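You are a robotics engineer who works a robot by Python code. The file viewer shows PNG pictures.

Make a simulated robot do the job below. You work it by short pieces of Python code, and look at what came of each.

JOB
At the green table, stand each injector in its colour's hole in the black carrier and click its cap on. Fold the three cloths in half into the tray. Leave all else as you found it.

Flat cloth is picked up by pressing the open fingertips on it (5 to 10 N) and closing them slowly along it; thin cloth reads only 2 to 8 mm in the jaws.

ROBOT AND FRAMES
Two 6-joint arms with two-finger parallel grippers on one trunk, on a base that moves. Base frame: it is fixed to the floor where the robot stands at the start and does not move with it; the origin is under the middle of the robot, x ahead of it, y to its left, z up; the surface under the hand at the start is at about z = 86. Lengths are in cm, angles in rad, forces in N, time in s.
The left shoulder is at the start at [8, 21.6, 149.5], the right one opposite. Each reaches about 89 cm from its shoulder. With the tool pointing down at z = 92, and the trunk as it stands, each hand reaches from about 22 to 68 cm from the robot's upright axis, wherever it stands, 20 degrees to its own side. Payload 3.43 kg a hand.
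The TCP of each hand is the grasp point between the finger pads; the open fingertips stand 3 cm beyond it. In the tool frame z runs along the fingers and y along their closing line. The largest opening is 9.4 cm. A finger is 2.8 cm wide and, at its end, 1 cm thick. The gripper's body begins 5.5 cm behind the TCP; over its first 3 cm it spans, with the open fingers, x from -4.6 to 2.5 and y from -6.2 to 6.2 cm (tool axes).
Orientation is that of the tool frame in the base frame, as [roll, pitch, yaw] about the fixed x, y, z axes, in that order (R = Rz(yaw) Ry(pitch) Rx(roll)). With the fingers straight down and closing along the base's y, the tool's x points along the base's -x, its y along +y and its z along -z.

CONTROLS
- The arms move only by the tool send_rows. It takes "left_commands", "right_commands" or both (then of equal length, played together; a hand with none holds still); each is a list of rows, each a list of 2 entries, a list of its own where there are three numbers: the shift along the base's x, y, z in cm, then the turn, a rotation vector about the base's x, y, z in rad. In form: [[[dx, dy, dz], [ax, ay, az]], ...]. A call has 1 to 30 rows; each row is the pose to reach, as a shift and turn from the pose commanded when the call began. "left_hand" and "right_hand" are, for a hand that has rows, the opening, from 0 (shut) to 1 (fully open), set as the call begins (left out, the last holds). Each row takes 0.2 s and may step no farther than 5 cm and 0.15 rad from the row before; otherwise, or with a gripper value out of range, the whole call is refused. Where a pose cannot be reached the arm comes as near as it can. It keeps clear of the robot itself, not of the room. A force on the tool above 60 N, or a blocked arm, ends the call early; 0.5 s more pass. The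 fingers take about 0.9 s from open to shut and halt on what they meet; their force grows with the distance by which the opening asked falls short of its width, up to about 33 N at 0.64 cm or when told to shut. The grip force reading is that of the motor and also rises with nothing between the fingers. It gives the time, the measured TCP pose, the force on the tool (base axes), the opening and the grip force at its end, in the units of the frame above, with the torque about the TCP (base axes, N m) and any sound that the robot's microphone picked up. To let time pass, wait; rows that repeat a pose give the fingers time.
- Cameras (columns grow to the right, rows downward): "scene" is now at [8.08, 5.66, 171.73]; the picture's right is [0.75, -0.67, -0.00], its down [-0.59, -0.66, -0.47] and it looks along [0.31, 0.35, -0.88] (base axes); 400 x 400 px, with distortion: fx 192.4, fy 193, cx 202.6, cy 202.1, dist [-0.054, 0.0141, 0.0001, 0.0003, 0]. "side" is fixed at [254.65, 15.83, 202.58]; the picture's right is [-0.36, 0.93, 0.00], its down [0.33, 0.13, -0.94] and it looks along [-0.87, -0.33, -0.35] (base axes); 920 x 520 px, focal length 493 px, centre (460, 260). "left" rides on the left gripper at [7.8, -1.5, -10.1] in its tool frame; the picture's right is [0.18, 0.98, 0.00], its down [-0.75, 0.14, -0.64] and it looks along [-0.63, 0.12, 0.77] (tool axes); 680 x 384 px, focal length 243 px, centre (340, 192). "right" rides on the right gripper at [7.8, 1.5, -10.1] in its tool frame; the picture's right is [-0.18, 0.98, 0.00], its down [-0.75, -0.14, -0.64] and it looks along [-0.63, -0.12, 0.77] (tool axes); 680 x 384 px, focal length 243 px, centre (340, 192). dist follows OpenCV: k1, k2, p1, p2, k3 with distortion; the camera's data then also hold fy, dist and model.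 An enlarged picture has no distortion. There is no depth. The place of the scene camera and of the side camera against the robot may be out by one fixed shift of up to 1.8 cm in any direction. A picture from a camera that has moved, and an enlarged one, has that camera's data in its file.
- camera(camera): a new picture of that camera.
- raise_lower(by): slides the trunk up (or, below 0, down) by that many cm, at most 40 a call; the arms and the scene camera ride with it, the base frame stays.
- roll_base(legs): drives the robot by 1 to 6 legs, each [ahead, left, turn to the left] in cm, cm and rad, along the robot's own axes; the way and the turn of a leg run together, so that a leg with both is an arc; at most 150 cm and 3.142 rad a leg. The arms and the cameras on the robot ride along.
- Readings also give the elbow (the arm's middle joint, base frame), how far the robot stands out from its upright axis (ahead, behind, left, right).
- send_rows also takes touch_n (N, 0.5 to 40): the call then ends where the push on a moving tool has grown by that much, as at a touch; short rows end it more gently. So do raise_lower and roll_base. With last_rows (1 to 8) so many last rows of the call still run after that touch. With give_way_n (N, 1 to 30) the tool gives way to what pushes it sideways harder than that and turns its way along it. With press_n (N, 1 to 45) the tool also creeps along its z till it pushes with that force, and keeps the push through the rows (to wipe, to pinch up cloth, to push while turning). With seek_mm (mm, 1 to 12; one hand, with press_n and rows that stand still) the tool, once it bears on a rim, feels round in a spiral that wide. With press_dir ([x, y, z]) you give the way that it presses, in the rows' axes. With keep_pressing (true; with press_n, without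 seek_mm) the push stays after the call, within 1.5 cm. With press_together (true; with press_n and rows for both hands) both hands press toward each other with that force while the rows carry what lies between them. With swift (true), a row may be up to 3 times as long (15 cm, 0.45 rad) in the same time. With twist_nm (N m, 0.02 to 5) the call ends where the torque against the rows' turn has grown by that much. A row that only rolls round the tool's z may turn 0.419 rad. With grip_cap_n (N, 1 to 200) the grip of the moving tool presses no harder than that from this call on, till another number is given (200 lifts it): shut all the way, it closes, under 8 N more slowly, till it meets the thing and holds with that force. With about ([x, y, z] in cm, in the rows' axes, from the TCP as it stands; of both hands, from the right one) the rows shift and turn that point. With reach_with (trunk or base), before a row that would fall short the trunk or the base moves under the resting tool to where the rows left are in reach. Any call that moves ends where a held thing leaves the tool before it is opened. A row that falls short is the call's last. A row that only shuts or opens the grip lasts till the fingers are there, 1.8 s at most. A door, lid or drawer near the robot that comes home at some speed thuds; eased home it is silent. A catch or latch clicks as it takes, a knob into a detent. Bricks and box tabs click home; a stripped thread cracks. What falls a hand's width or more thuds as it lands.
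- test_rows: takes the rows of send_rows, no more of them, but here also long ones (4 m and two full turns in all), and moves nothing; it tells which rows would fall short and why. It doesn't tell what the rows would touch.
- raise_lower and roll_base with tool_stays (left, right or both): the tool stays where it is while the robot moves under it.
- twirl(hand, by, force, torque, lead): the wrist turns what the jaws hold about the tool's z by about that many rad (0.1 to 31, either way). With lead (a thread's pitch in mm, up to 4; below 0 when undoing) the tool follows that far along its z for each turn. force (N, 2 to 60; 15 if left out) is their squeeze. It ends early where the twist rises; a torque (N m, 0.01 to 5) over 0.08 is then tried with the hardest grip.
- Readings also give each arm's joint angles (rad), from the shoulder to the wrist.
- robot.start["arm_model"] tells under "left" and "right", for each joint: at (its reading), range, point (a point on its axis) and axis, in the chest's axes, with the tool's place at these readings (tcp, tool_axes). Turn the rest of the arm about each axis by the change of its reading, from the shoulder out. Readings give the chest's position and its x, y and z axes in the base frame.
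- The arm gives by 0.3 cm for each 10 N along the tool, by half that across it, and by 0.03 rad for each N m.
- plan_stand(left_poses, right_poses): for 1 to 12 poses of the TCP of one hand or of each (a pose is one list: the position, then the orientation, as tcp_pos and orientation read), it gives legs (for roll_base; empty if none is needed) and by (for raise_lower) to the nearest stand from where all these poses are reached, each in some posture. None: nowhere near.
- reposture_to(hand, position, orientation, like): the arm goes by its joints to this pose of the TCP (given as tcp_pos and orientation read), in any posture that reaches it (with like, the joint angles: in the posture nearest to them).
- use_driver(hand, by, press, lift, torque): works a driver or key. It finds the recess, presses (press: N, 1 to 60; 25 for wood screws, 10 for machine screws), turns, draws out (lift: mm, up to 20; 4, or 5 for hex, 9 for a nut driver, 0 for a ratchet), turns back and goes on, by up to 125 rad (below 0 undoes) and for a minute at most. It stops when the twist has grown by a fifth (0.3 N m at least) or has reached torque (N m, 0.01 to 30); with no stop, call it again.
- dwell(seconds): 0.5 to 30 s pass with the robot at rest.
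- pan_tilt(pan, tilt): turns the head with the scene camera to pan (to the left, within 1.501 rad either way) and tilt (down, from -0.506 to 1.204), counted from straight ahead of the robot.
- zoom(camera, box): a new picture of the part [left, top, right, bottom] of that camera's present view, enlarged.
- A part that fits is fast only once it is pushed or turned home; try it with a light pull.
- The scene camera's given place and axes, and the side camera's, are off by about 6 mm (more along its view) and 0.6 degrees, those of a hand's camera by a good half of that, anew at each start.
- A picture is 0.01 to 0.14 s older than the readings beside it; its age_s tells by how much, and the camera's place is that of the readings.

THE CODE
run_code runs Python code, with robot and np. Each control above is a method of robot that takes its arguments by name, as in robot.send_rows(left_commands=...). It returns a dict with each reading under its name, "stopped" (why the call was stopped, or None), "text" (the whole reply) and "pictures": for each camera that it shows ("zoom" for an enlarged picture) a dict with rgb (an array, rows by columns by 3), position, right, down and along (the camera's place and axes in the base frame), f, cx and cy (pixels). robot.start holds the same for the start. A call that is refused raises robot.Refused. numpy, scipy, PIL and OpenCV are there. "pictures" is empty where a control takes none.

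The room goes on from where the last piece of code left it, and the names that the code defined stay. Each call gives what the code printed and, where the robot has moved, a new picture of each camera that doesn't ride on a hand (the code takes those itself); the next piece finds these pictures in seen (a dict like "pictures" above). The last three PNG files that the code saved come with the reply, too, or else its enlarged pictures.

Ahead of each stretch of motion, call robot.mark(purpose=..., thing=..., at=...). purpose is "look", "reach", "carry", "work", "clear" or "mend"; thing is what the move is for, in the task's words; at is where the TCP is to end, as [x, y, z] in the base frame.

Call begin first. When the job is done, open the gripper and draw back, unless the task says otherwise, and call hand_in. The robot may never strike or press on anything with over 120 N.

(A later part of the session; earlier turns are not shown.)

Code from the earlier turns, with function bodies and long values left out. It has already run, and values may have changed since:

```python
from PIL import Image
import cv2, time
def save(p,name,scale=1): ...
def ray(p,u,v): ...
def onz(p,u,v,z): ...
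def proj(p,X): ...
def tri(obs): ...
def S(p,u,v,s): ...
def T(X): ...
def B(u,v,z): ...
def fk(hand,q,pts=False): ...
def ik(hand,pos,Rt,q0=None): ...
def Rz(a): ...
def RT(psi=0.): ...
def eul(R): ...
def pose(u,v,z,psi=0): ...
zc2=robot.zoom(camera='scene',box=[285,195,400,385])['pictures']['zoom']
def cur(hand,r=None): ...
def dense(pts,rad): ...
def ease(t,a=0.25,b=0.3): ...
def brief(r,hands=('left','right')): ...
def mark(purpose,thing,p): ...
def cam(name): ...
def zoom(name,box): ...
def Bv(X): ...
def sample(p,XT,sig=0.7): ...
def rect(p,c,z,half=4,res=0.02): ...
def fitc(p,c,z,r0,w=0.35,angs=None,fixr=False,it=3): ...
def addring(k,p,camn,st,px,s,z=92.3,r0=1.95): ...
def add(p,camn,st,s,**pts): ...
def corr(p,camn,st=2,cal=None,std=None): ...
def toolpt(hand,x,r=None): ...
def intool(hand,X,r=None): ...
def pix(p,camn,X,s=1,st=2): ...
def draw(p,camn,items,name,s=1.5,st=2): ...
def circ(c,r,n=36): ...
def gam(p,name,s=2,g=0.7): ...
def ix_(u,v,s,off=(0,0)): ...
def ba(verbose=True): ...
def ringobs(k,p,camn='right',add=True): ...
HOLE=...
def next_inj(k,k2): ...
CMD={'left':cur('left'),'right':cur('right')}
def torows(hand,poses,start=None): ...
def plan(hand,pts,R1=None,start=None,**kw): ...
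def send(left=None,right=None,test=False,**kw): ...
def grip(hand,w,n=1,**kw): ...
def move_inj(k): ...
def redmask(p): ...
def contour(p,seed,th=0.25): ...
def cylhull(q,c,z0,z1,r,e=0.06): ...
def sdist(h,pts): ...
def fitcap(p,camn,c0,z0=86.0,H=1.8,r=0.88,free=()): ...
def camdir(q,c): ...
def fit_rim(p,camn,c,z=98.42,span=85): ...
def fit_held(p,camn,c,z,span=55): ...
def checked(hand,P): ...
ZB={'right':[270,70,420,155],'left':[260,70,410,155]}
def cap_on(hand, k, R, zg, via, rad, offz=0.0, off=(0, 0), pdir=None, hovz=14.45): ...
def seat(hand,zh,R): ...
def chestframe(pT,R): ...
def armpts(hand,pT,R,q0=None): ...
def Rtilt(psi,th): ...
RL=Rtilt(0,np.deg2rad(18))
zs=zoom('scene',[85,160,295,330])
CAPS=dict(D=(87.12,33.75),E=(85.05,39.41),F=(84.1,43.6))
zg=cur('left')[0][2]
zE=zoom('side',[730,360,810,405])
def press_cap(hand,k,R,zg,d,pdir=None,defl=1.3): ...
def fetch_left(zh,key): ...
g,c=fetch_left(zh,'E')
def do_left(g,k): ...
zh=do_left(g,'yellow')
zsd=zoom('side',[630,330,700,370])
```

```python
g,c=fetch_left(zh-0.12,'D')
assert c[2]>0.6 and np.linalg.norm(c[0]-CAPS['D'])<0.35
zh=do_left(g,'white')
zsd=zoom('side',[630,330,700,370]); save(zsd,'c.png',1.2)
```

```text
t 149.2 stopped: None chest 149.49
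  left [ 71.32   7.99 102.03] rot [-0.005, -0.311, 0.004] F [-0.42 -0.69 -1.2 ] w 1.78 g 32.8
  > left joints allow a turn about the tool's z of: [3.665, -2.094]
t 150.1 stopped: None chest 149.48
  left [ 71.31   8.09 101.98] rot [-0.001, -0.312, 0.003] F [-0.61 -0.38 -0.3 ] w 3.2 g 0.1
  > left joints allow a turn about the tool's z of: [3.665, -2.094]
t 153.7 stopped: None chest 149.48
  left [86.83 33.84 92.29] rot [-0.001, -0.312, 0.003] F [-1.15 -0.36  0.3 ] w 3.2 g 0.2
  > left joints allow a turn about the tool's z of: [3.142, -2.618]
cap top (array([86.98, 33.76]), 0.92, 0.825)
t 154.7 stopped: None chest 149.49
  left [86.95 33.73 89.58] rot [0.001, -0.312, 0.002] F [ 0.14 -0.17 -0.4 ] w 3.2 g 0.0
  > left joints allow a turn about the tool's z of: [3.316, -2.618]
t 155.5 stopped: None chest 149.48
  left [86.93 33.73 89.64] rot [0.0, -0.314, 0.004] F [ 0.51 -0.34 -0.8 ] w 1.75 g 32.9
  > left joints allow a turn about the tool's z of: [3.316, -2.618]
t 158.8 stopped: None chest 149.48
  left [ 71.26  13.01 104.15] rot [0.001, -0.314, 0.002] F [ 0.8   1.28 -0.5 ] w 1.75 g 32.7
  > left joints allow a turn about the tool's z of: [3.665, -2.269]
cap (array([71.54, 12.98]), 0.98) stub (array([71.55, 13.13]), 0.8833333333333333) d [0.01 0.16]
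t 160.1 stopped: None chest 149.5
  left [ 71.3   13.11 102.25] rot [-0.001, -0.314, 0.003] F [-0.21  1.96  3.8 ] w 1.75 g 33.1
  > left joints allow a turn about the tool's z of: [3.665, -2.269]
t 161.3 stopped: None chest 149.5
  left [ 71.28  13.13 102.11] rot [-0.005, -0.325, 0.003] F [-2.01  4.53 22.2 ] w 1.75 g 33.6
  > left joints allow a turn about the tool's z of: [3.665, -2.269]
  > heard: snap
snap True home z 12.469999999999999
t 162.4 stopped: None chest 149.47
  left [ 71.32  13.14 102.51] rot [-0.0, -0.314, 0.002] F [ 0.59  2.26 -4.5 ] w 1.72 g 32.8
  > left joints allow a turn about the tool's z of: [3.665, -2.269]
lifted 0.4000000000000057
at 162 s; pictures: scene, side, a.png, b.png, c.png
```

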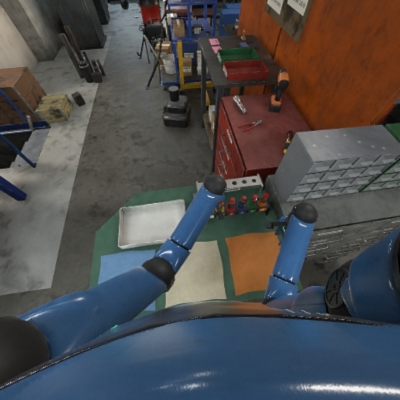

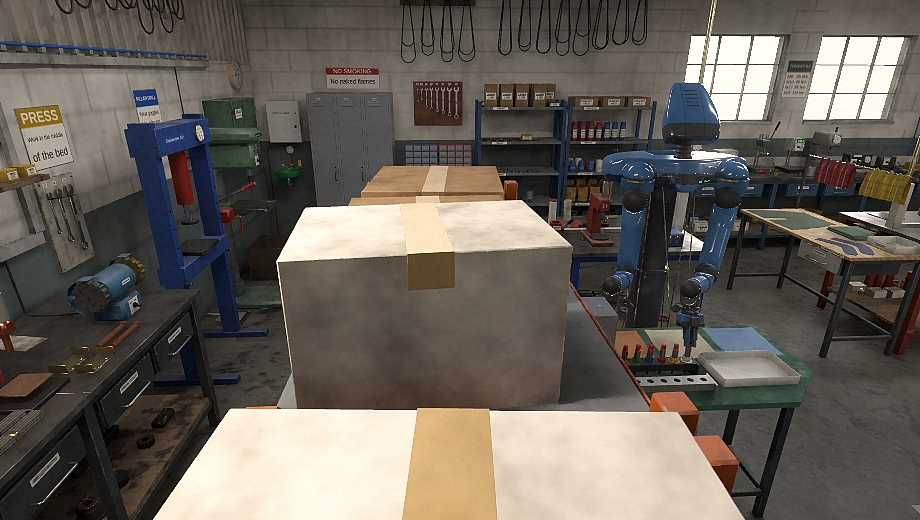

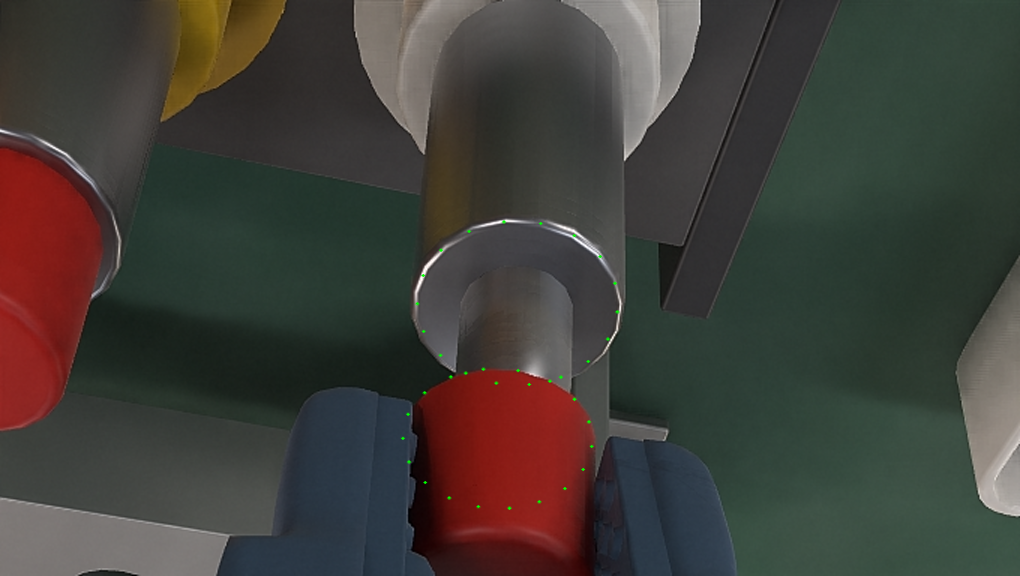

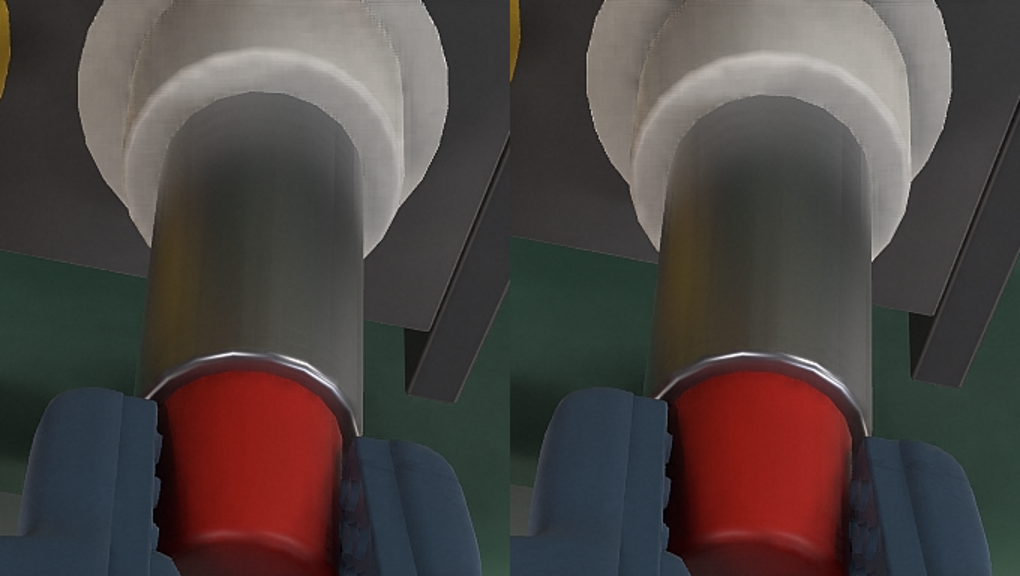

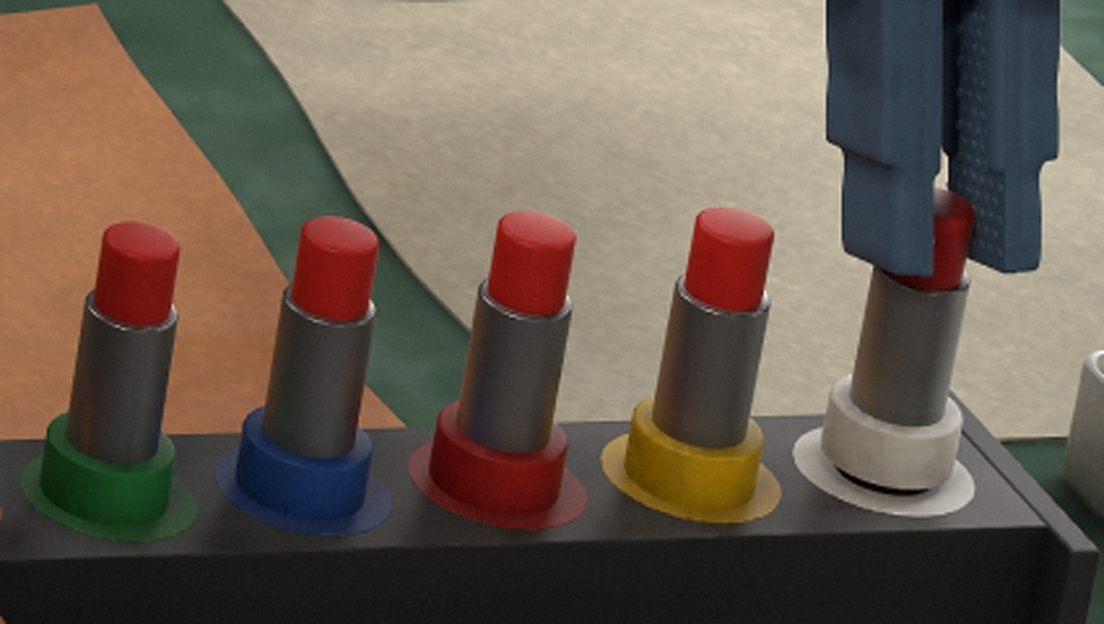

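```python
c=CMD['left'][0].copy()
send(left=plan('left',[[c[0],c[1],zh-0.15]],RL,n=2))
mark('clear','cap',[c[0],c[1],zh+2.4]); grip('left',4.5)
CMD['left']=(cur('left')[0],CMD['left'][1]); CMD['right']=(cur('right')[0],CMD['right'][1])
def grid(im,c,half,res,step=5):
    im=np.ascontiguousarray(im)
    for u in range(int(np.ceil((c[0]-half[0])/step))*step,int(c[0]+half[0])+1,step):
        y=int(round((c[0]+half[0]-u)/res)); cv2.line(im,(0,y),(12,y),(255,255,0),1); cv2.putText(im,str(u),(14,y+4),0,0.45,(255,255,0),1)
    for v in range(int(np.ceil((c[1]-half[1])/step))*step,int(c[1]+half[1])+1,step):
        x=int(round((c[1]+half[1]-v)/res)); cv2.line(im,(x,0),(x,12),(255,255,0),1); cv2.putText(im,str(v),(x-10,26),0,0.45,(255,255,0),1)
    return im
def top(p,camn,c,half,z=86.1,res=0.07,st=2): return grid(rect(corr(p,camn,st),c,z,half,res),c,half,res)
A=top(zs,'scene',(46,24),(17,46)); Bm=top(zc2,'scene',(46,24),(17,46),st=1)
Image.fromarray(np.vstack([A,Bm])).save('a.png')
RC=RT(-np.pi/2)
def tst(du,dv,seqR,seqL,label):
    PR=[(np.array(p,float)+[du,dv,0],R) for p,R in seqR]; PL=[(np.array(p,float)+[du,dv,0],R) for p,R in seqL]
    try: t=robot.test_rows(left_commands=torows('left',PL),right_commands=torows('right',PR))['text']
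    except Exception as e: t='ERR '+str(e)
    print(label,du,dv,t[:420])
R25=Rtilt(-np.pi/2,np.deg2rad(25))
for du in (0,4,7):
  for nm,vr,vl in (('orange',-14.6,4.6),('beige',15,34),('blue',43.7,63)):
    sR=[((52,vr,100),RC),((46,vr,89),RC),((46,vr,102),RC),((52,30.8,103.5),RC),((76,30.8,103),R25),((66,30.8,89.7),R25)]
    sL=[((55,vl,104),RC),((46,vl,89),RC),((46,vl,102),RC),((52,49.9,103.5),RC),((76,49.9,103),R25),((66,49.9,89.7),R25)]
    tst(du,0,sR,sL,nm)
```

```text
t 163.0 stopped: None chest 149.49
  left [ 71.31  13.15 102.11] rot [-0.0, -0.314, 0.002] F [ 0.74  1.86 -2.5 ] w 1.72 g 32.9
  > left joints allow a turn about the tool's z of: [3.665, -2.269]
t 163.8 stopped: None chest 149.49
  left [ 71.34  13.12 102.09] rot [-0.0, -0.314, 0.002] F [ 0.38  1.8  -0.5 ] w 4.52 g 0.0
  > left joints allow a turn about the tool's z of: [3.665, -2.269]
orange 0 0 left hand would fall short: row 2, 3, 4 (row 2: the arm would meet the robot's body; short by 14.6 cm and 0.0 rad; another posture of the arm reaches the last pose; with reach_with the robot looks for a place from which the rows are in reach)
right hand would fall short: row 2, 3, 4, 5 (row 2: the arm would meet the robot's body; short by 2.2 cm and 0.0 rad; no clear posture reaches the last pose from here; it does w
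beige 0 0 left hand would fall short: row 1 (row 1: joint 5 at its end (1 is at the shoulder); short by 2.2 cm and 0.14 rad; another posture of the arm reaches the last pose; with reach_with the robot looks for a place from which the rows are in reach)
blue 0 0 left hand would fall short: row 1, 2, 3, 4 (row 1: joint 5 at its end (1 is at the shoulder); short by 6.6 cm and 0.209 rad; another posture of the arm reaches the last pose; with reach_with the robot looks for a place from which the rows are in reach)
right hand would fall short: row 1, 2, 3, 4 (row 1: the arm would meet the robot's body; short by 3.2 cm and 0.0 rad; no clear posture reaches the last pose from here;
orange 4 0 left hand would fall short: row 2, 3, 4 (row 2: the arm would meet the robot's body; short by 6.8 cm and 0.0 rad; another posture of the arm reaches the last pose; with reach_with the robot looks for a place from which the rows are in reach)
beige 4 0 left hand would fall short: row 1, 4 (row 1: joint 5 at its end (1 is at the shoulder); short by 1.5 cm and 0.105 rad; another posture of the arm reaches the last pose; with reach_with the robot looks for a place from which the rows are in reach)
blue 4 0 left hand would fall short: row 1, 4 (row 1: joint 5 at its end (1 is at the shoulder); short by 4.3 cm and 0.14 rad; another posture of the arm reaches the last pose; with reach_with the robot looks for a place from which the rows are in reach)
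right hand would fall short: row 2, 3 (row 2: the arm would meet the robot's body; short by 8.4 cm and 0.0 rad; another posture of the arm reaches the last pose; with reach_w
orange 7 0 left hand would fall short: row 2, 3, 4 (row 2: the arm would meet the robot's body; short by 1.0 cm and 0.0 rad; another posture of the arm reaches the last pose; with reach_with the robot looks for a place from which the rows are in reach)
beige 7 0 left hand would fall short: row 1, 4 (row 1: joint 5 at its end (1 is at the shoulder); short by 0.8 cm and 0.052 rad; another posture of the arm reaches the last pose; with reach_with the robot looks for a place from which the rows are in reach)
blue 7 0 left hand would fall short: row 4 (row 4: joint 5 at its end (1 is at the shoulder); short by 3.6 cm and 0.0 rad; another posture of the arm reaches the last pose; with reach_with the robot looks for a place from which the rows are in reach)
right hand would fall short: row 2, 3 (row 2: the arm would meet the robot's body; short by 2.1 cm and 0.0 rad; no clear posture reaches the last pose from here; it does with the
at 164 s; pictures: scene, side, a.png
```

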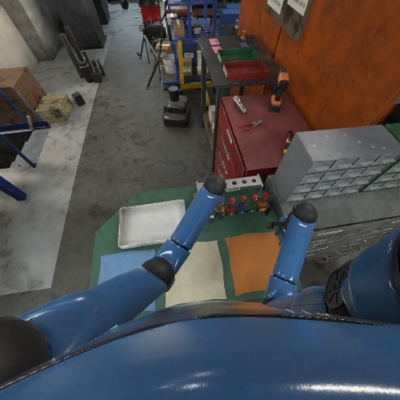

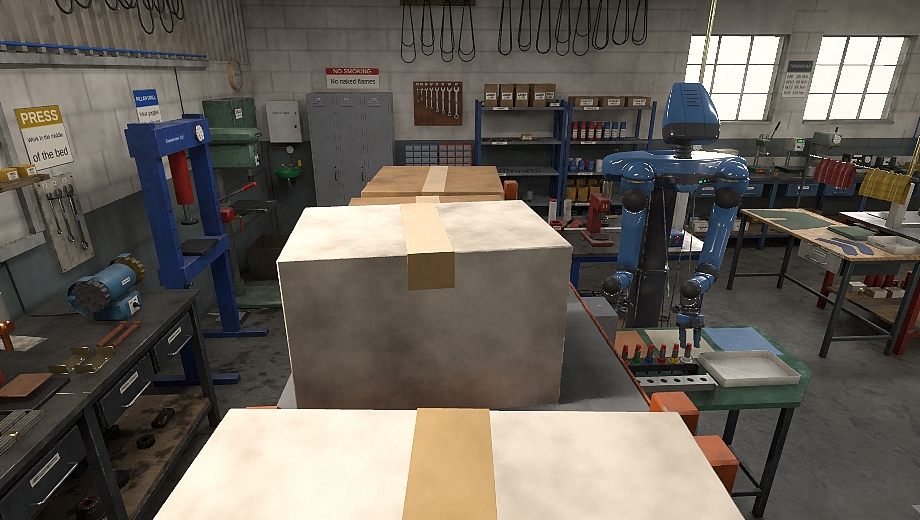

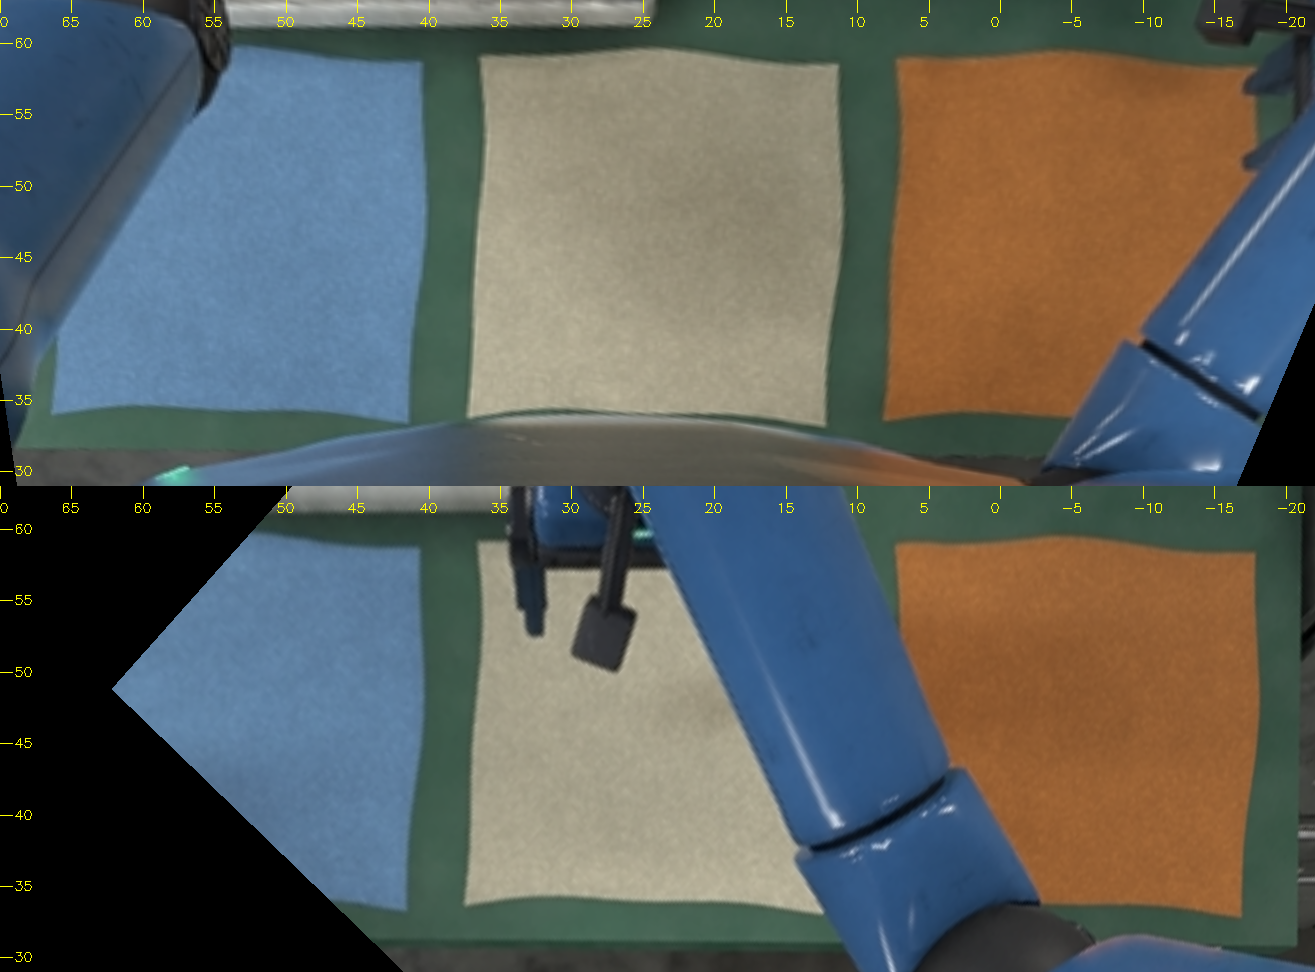

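```python
R15=Rtilt(-np.pi/2,np.deg2rad(15))
def tst(du,dv,seqR,seqL,label):
    PR=[(np.array(p,float)+[du,dv,0],R) for p,R in seqR]; PL=[(np.array(p,float)+[du,dv,0],R) for p,R in seqL]
    try: t=robot.test_rows(left_commands=torows('left',PL),right_commands=torows('right',PR))['text']
    except Exception as e: t='ERR '+str(e)
    print(label,du,' | '.join(l[:125] for l in t.split('\n')))
for du in (9,11,13):
  for nm,vr,vl in (('orange',-14.8,4.4),('beige',14.4,33.6),('blue',43.4,62.6)):
    sR=[((52,vr,98),RC),((46,vr,88),RC),((46,vr,100),RC),((47,vr*.8+6,103.5),R15),((54,30.8,104),R25),((76,30.8,104),R25),((75,30.8,99),R25),((65,30.8,89.5),R25)]
    sL=[((52,vl,101),RC),((46,vl,88),RC),((46,vl,100),RC),((47,vl*.8+10,103.5),R15),((54,49.9,104),R25),((76,49.9,104),R25),((75,49.9,99),R25),((65,49.9,89.5),R25)]
    tst(du,0,sR,sL,nm)
```

```text
orange 9 every row is in reach
beige 9 every row is in reach
blue 9 right hand would fall short: row 4 (row 4: the arm would meet the robot's body; short by 2.4 cm and 0.14 rad; no clear postur
orange 11 every row is in reach
beige 11 every row is in reach
blue 11 every row is in reach
orange 13 every row is in reach
beige 13 every row is in reach
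blue 13 every row is in reach
at 164 s; pictures: scene, side
```

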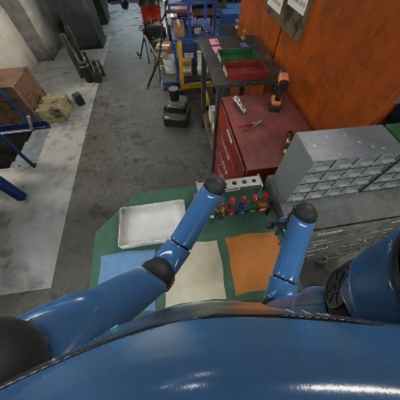

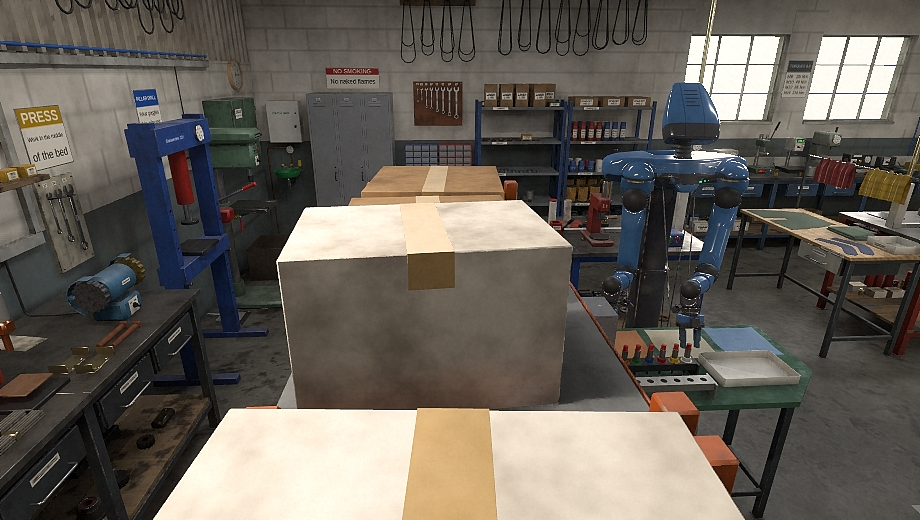

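```python
c=CMD['left'][0].copy()
mark('clear','white injector',[c[0]-1.5,c[1],105])
send(left=checked('left',plan('left',[[c[0]-0.3,c[1],104.3],[c[0]-1.5,c[1],105.0]],RL,rad=1,n=4)))
mark('reach','orange cloth',[40,-14,98])
r=robot.roll_base(legs=[[-12,0,0]]); last=r; brief(r); print(r['robot x, y, heading'],T(np.array(r['chest position'])))
CMD['left']=cur('left'); CMD['right']=cur('right')
zs12=zoom('scene',[95,140,305,320]); save(zs12,'b.png',2.4)
Image.fromarray(top(zs12,'scene',(56,24),(27,46))).save('a.png')
```

```text
t 164.9 stopped: None chest 149.48
  left [ 69.74  13.18 104.96] rot [-0.0, -0.314, 0.002] F [ 0.73  0.88 -0.5 ] w 4.52 g 0.0
  > left joints allow a turn about the tool's z of: [3.665, -2.269]
t 166.8 stopped: None chest 149.49
  left [ 57.53  13.28 105.12] rot [0.0, -0.316, 0.004] F [ 0.1   0.94 -0.6 ] w 4.52 g 0.1
  right [ 39.75 -13.92  98.18] rot [-0.0, 0.0, -1.57] F [1.66 0.02 0.7 ] w 3.63 g 0.2
[-3.56, 25.03, 0.423] [  6.71  23.95 149.49]
at 167 s; pictures: scene, side, b.png, a.png
```

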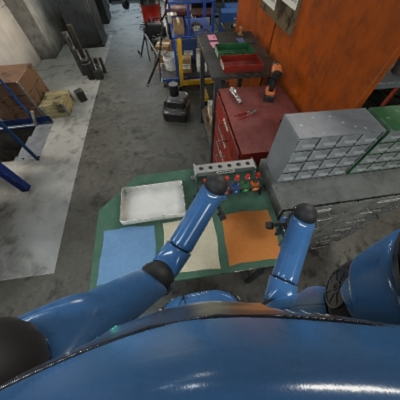

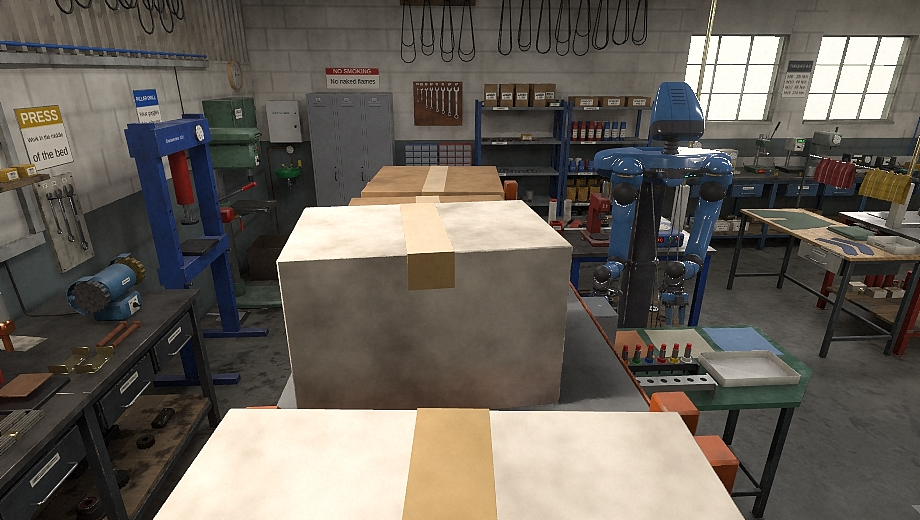

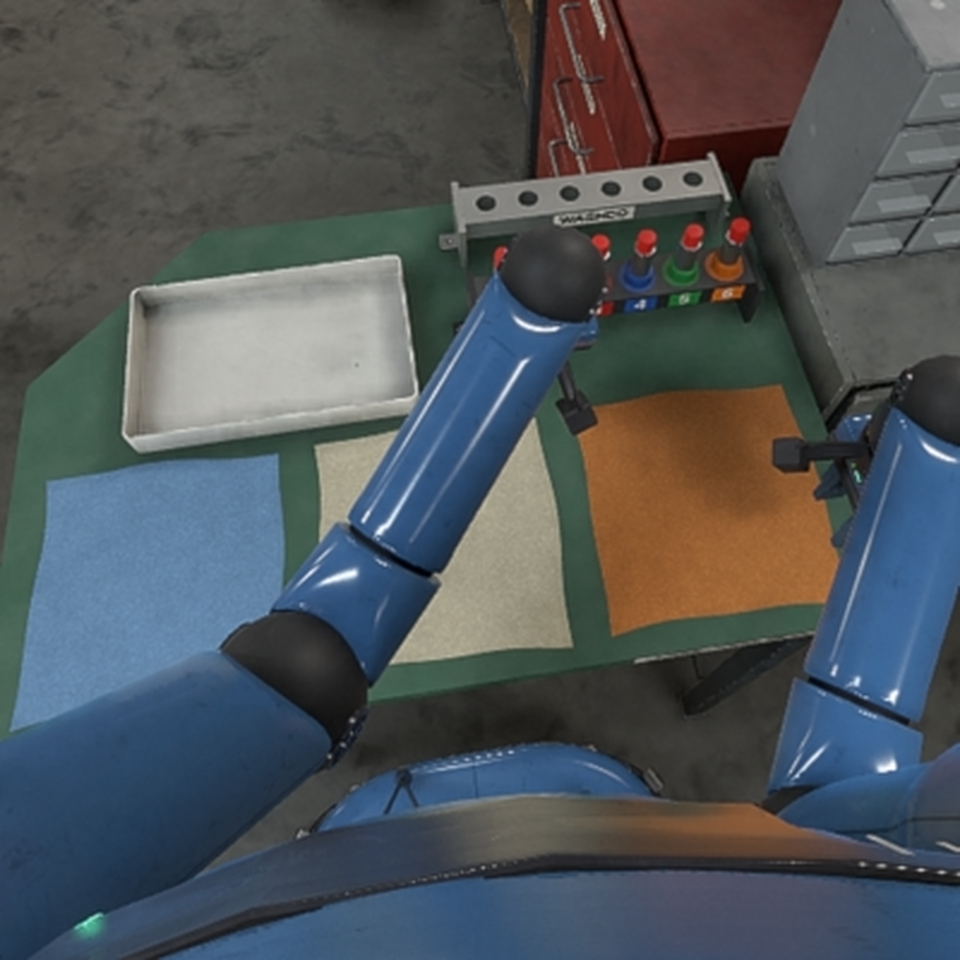

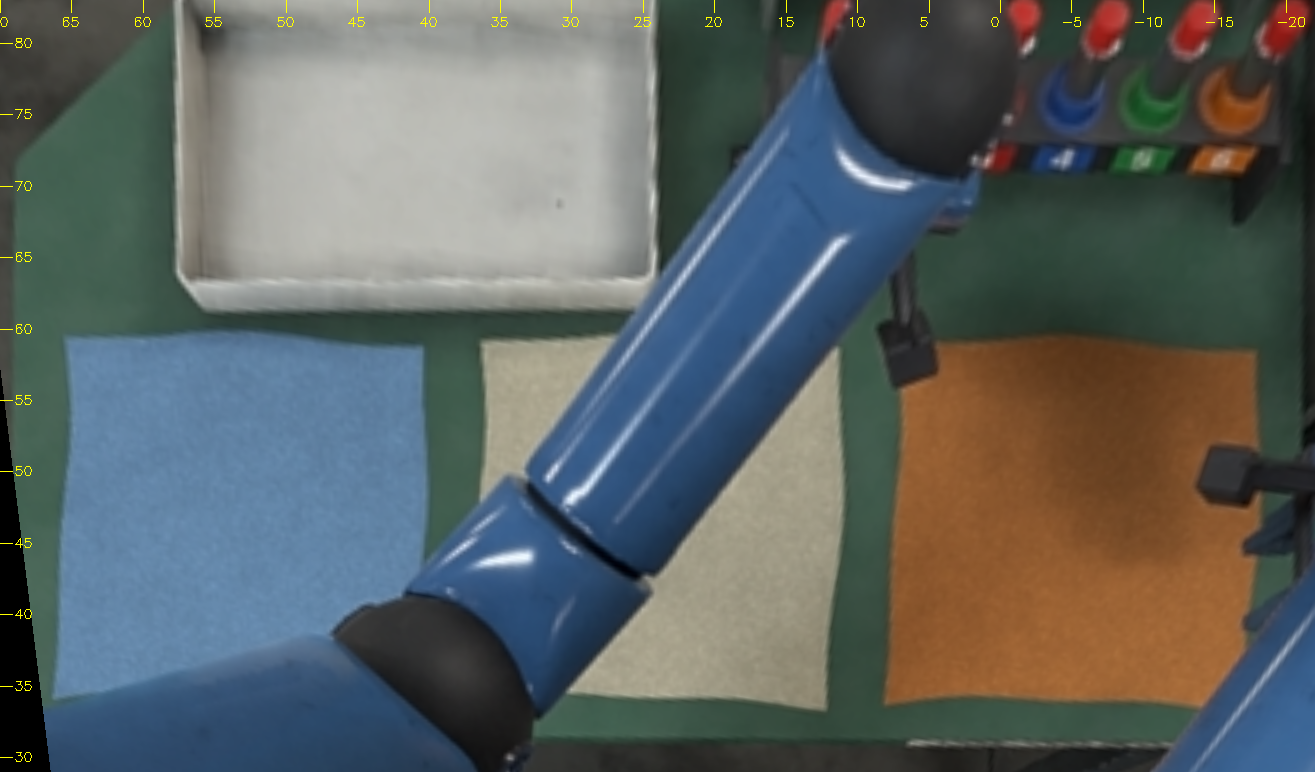

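```python
PIN=dict(orange=((46.5,4.3),(45.95,-14.9)),beige=((46.6,33.6),(46.05,14.3)),blue=((46.9,62.5),(46.2,43.3)))
def both(PL,PR,**kw):
    t=robot.test_rows(left_commands=torows('left',PL),right_commands=torows('right',PR)); assert 'every row' in t['text'],t['text']
    r=send(left=PL,right=PR,**kw); return r
l,rr=PIN['orange']
PL=plan('left',[[48,5.5,96],[l[0],l[1],92.5],[l[0],l[1],89.9]],RC,rad=3,n=18,rspan=(0,0.92))
PR=plan('right',[[rr[0],rr[1],94],[rr[0],rr[1],89.9]],RC,rad=3,n=18)
mark('reach','orange cloth',[rr[0],rr[1],89.1])
r=both(PL,PR,lh=4.6,rh=4.6)
def look(sbox=[600,300,820,424]):
    a=cam('left'); b=cam('right')
    Image.fromarray(np.vstack([a['rgb'],b['rgb']]).astype(np.uint8)).resize((1020,1152),Image.LANCZOS).save('a.png')
    z=zoom('side',sbox); save(z,'b.png',1.4); return a,b,z
_=look([600,290,730,364])
```

```text
t 171.4 stopped: None chest 149.48
  left [46.63  4.35 89.83] rot [-0.002, -0.001, -1.57] F [ 1.26 -0.13 -0.4 ] w 4.52 g 0.1
  right [ 46.09 -14.92  89.83] rot [-0.001, 0.001, -1.57] F [0.06 1.84 2.4 ] w 4.62 g 0.1
  > left joints allow a turn about the tool's z of: [2.269, -3.665]
  > right joints allow a turn about the tool's z of: [1.92, -4.014]
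at 171 s; pictures: scene, side, a.png, b.png
```

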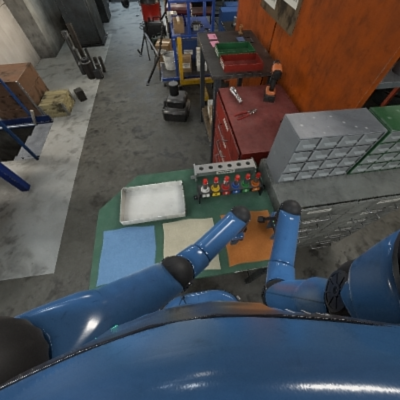

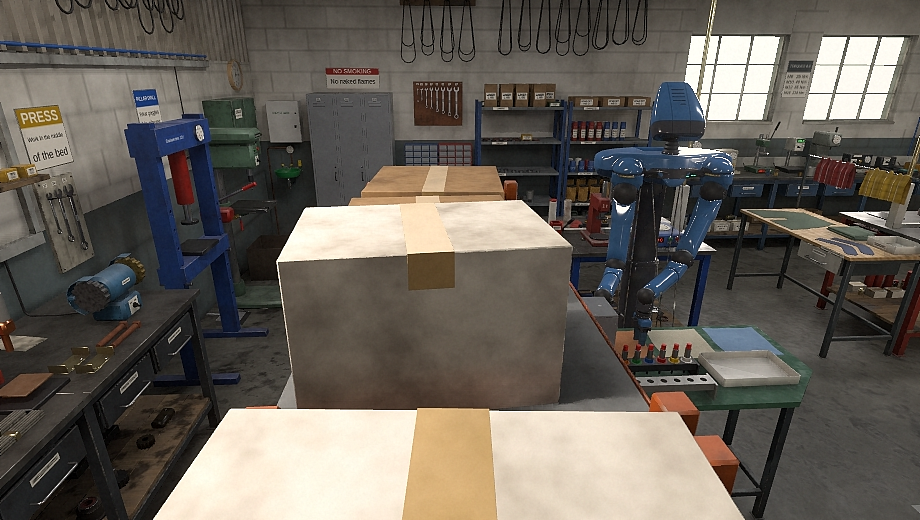

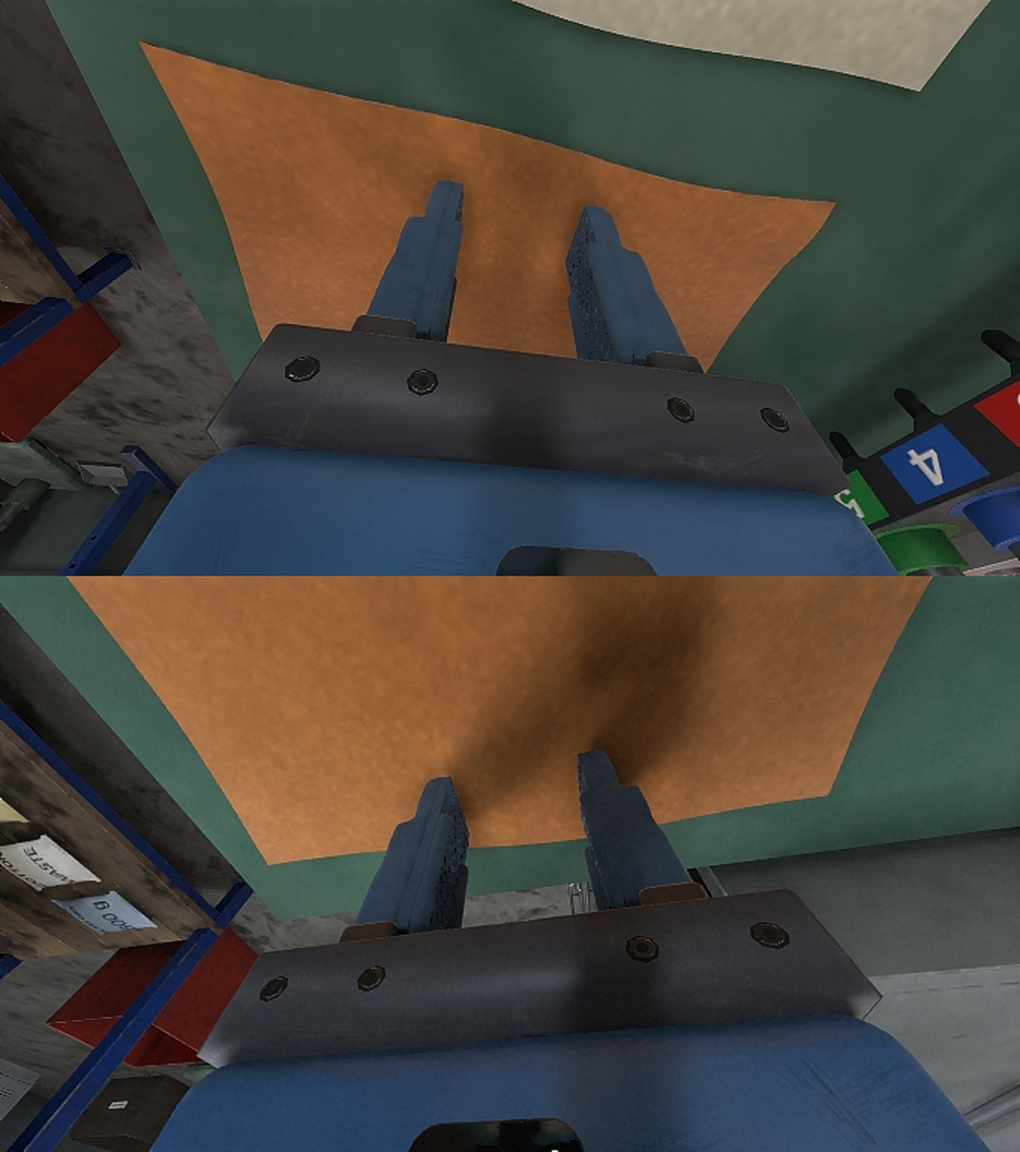

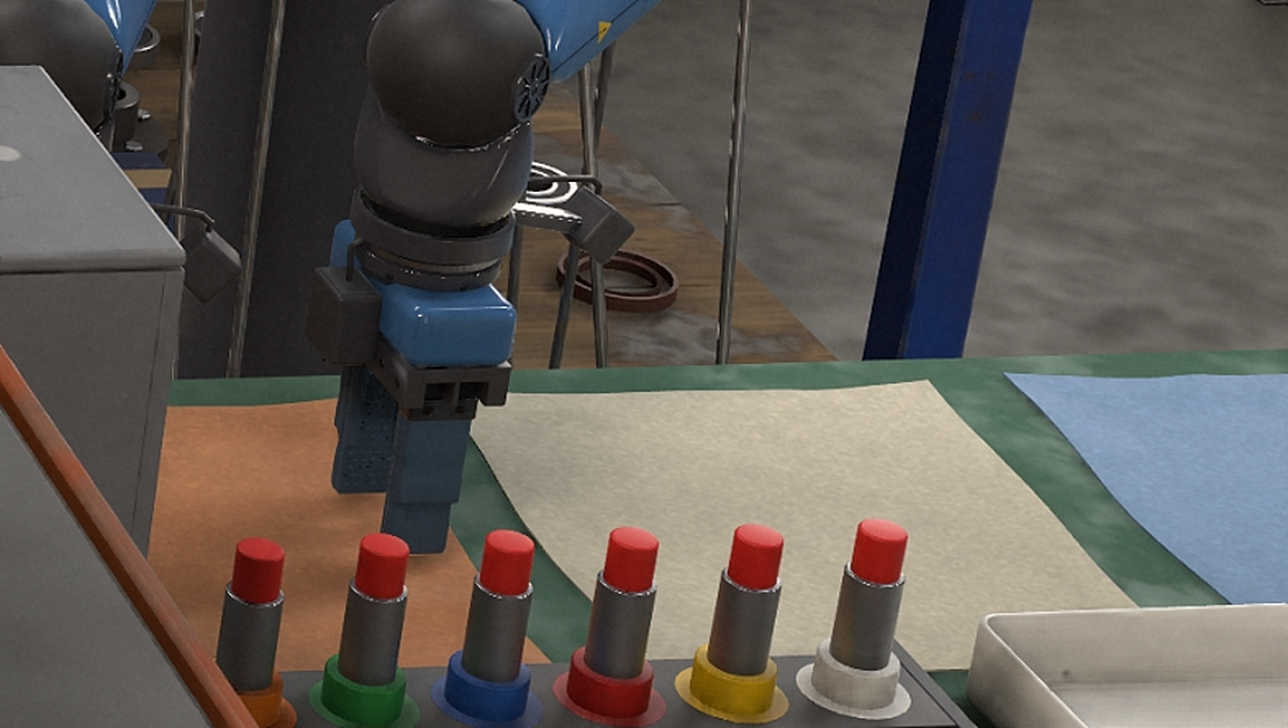

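```python
a,b,_=_
for p,cn,qs in ((a,'left',[(141,42),(835,203)]),(b,'right',[(268,288),(830,219)])):
    X=[T(onz(corr(p,cn),*ix_(*q,1.5),86.1)) for q in qs]; print(cn,X,(X[0]+X[1])/2)
for h in ('left','right'): CMD[h]=(cur(h)[0],CMD[h][1])
PL=[(np.array([46.5,4.35,CMD['left'][0][2]-dz]),RC) for dz in (0.3,0.5,0.5,0.5)]
PR=[(np.array([45.95,-14.9,CMD['right'][0][2]-dz]),RC) for dz in (0.3,0.5,0.5,0.5)]
mark('work','orange cloth',[45.95,-14.9,89.1])
r=send(left=PL,right=PR,press_n=8)
print([l for l in r['text'].split('\n') if 'mean' in l])
```

```text
left [array([33.81,  8.19, 86.1 ]), array([59.29,  7.4 , 86.1 ])] [46.55  7.8  86.1 ]
right [array([ 33.23, -16.82,  86.1 ]), array([ 58.79, -17.67,  86.1 ])] [ 46.01 -17.24  86.1 ]
t 172.7 stopped: None chest 149.49
  left [46.54  4.34 89.18] rot [0.004, -0.001, -1.57] F [1.11 1.47 6.2 ] w 4.52 g 0.1
  right [ 45.77 -14.77  89.16] rot [-0.001, 0.001, -1.572] F [-4.45  5.2  10.2 ] w 4.62 g 0.1
  > left joints allow a turn about the tool's z of: [2.269, -3.665]
  > right joints allow a turn about the tool's z of: [1.92, -4.014]
['left_mean force: [-0.65, 2.32, 9.66]', 'right_mean force: [-2.87, 2.53, 4.98]']
at 173 s; pictures: scene, side
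```

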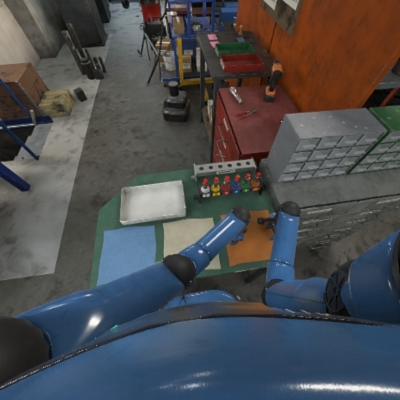

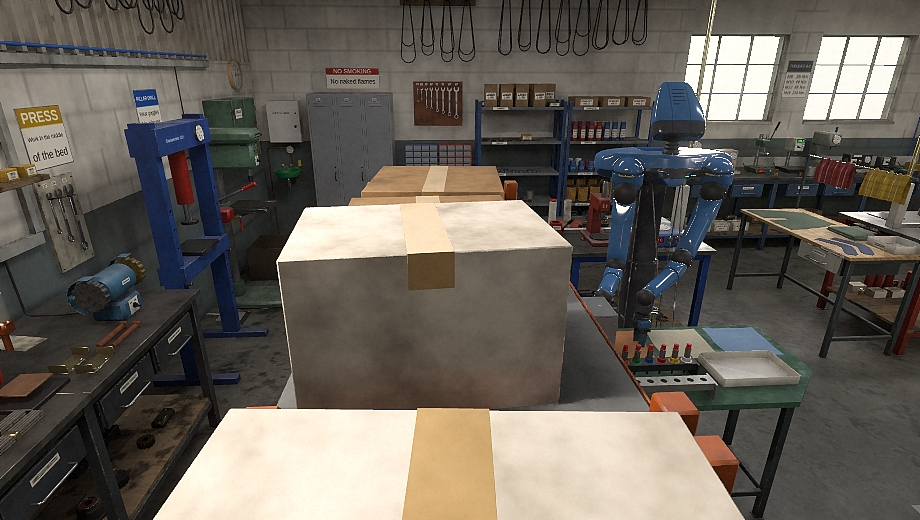

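```python
r=send(left=[CMD['left']]*7,right=[CMD['right']]*7,lh=0,rh=0,press_n=8,grip_cap_n=7.5)
print([l for l in r['text'].split('\n') if 'mean' in l])
_=look([600,290,730,364])
```

```text
t 177.9 stopped: None chest 149.5
  left [46.51  4.16 89.21] rot [-0.003, -0.002, -1.569] F [-0.35 -1.27  9.9 ] w 0.23 g 11.0
  right [ 45.83 -14.79  89.17] rot [0.0, -0.0, -1.572] F [-1.38  4.47  8.4 ] w 0.99 g 4.5
  > left joints allow a turn about the tool's z of: [2.269, -3.665]
  > right joints allow a turn about the tool's z of: [1.92, -4.014]
['left_mean force: [0.1, -0.28, 7.8]', 'right_mean force: [-3.65, 2.95, 8.02]']
at 178 s; pictures: scene, side, a.png, b.png
```

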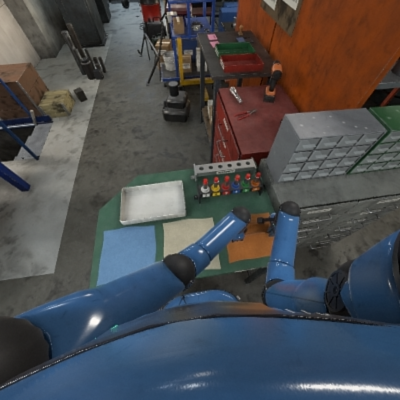

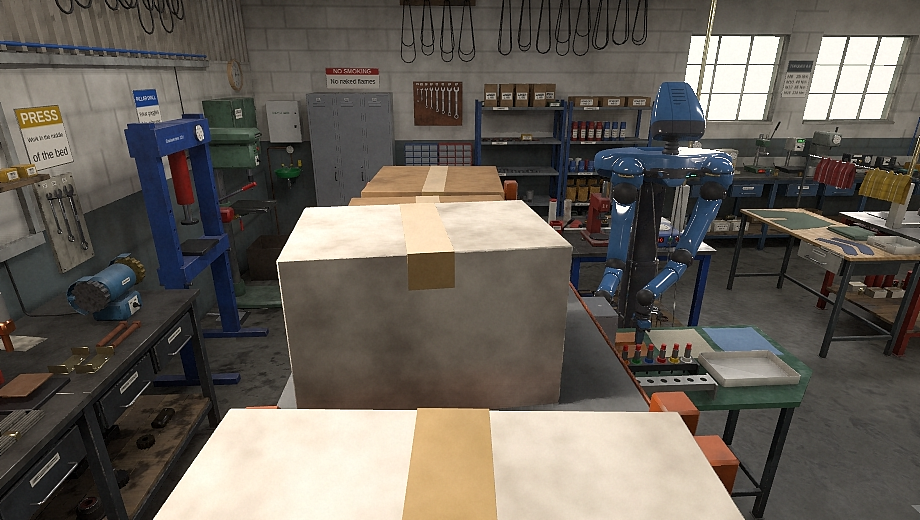

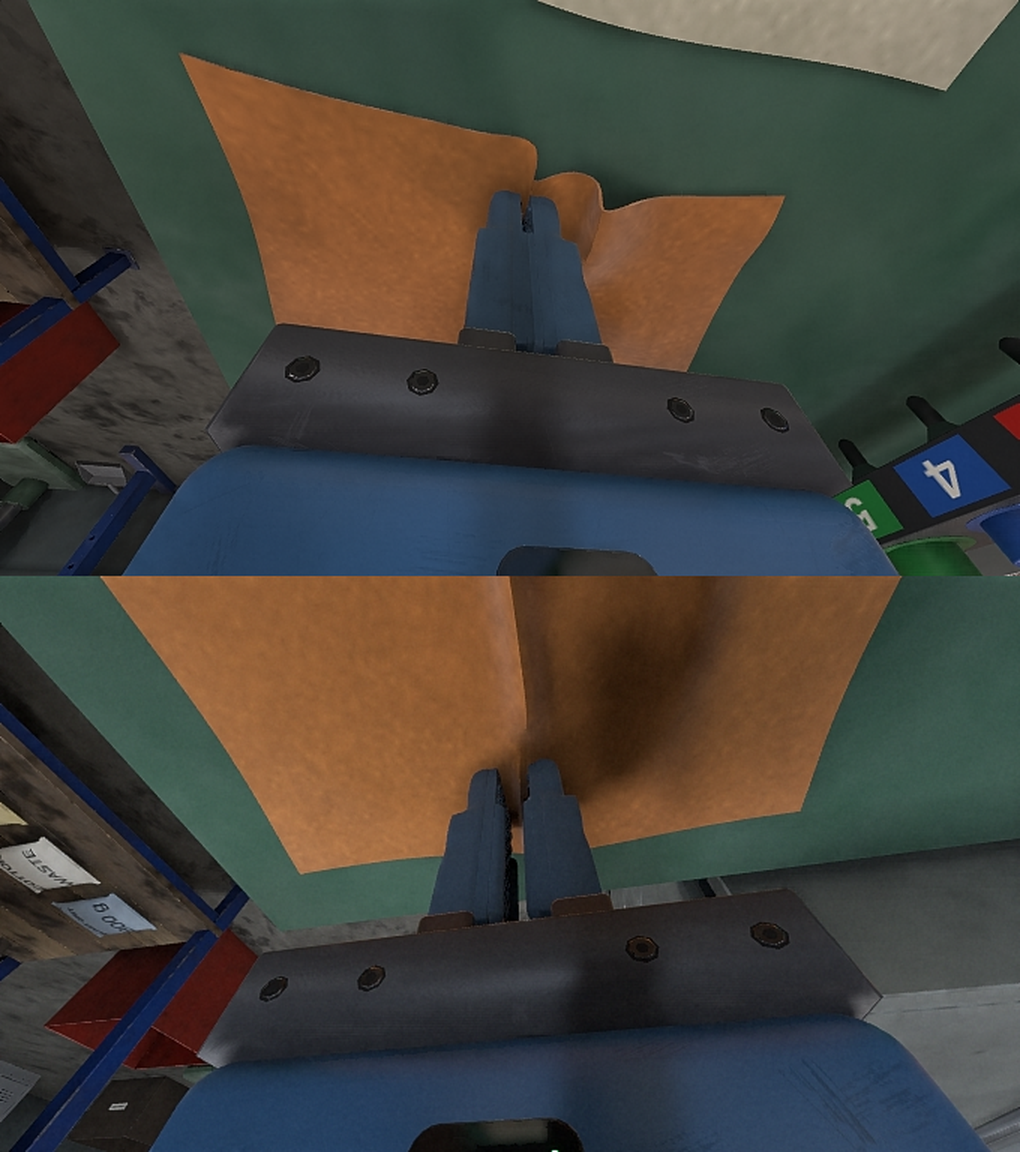

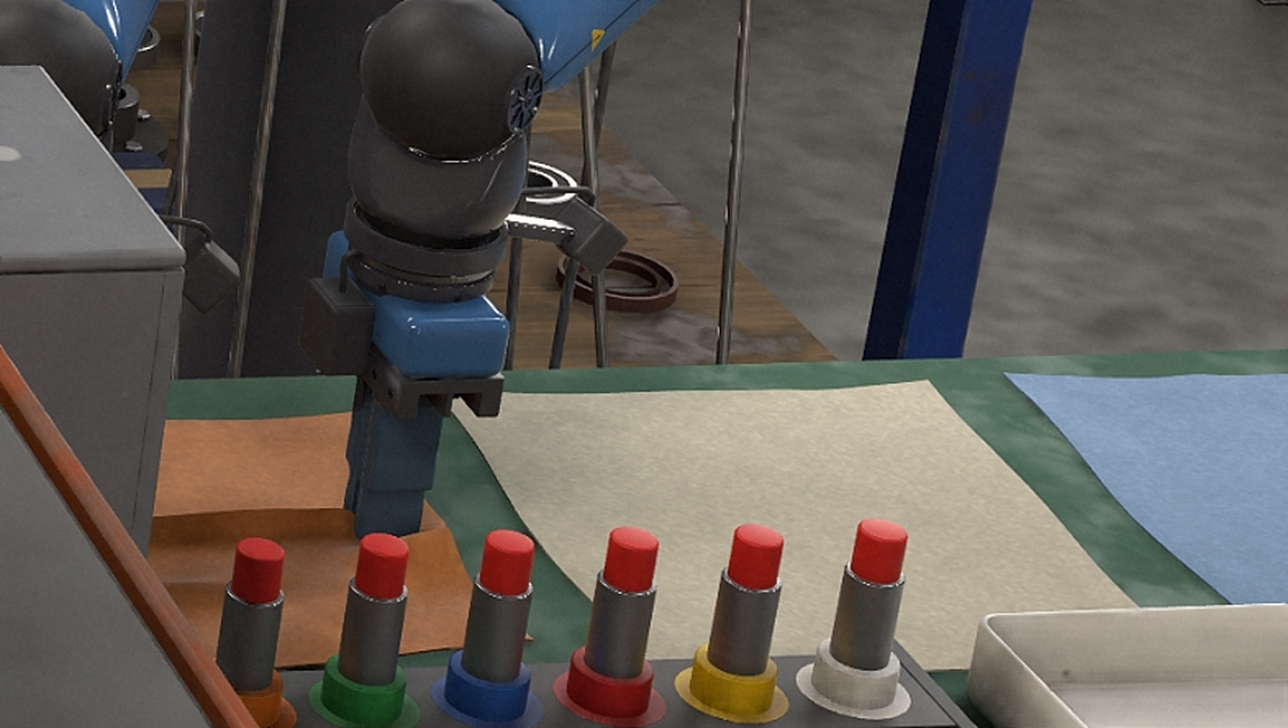

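```python
r=send(left=[CMD['left']]*3,right=[CMD['right']]*3,lh=0,rh=0,grip_cap_n=200)
za_=zoom('left',[270,70,450,172]); zb_=zoom('right',[255,70,435,172])
Image.fromarray(np.vstack([za_['rgb'],zb_['rgb']]).astype(np.uint8)).resize((1020,1152),Image.LANCZOS).save('a.png')
zs=zoom('scene',[205,195,290,280]); save(zs,'b.png',2)
```

```text
t 178.9 stopped: None chest 149.49
  left [46.52  4.15 89.21] rot [-0.003, -0.002, -1.569] F [-1.02 -1.52  9.7 ] w 0.23 g 10.9
  right [ 45.86 -14.81  89.17] rot [-0.0, 0.0, -1.57] F [-0.87  4.13  8.2 ] w 0.26 g 10.4
  > left joints allow a turn about the tool's z of: [2.269, -3.665]
  > right joints allow a turn about the tool's z of: [1.92, -4.014]
at 179 s; pictures: scene, side, a.png, b.png
```

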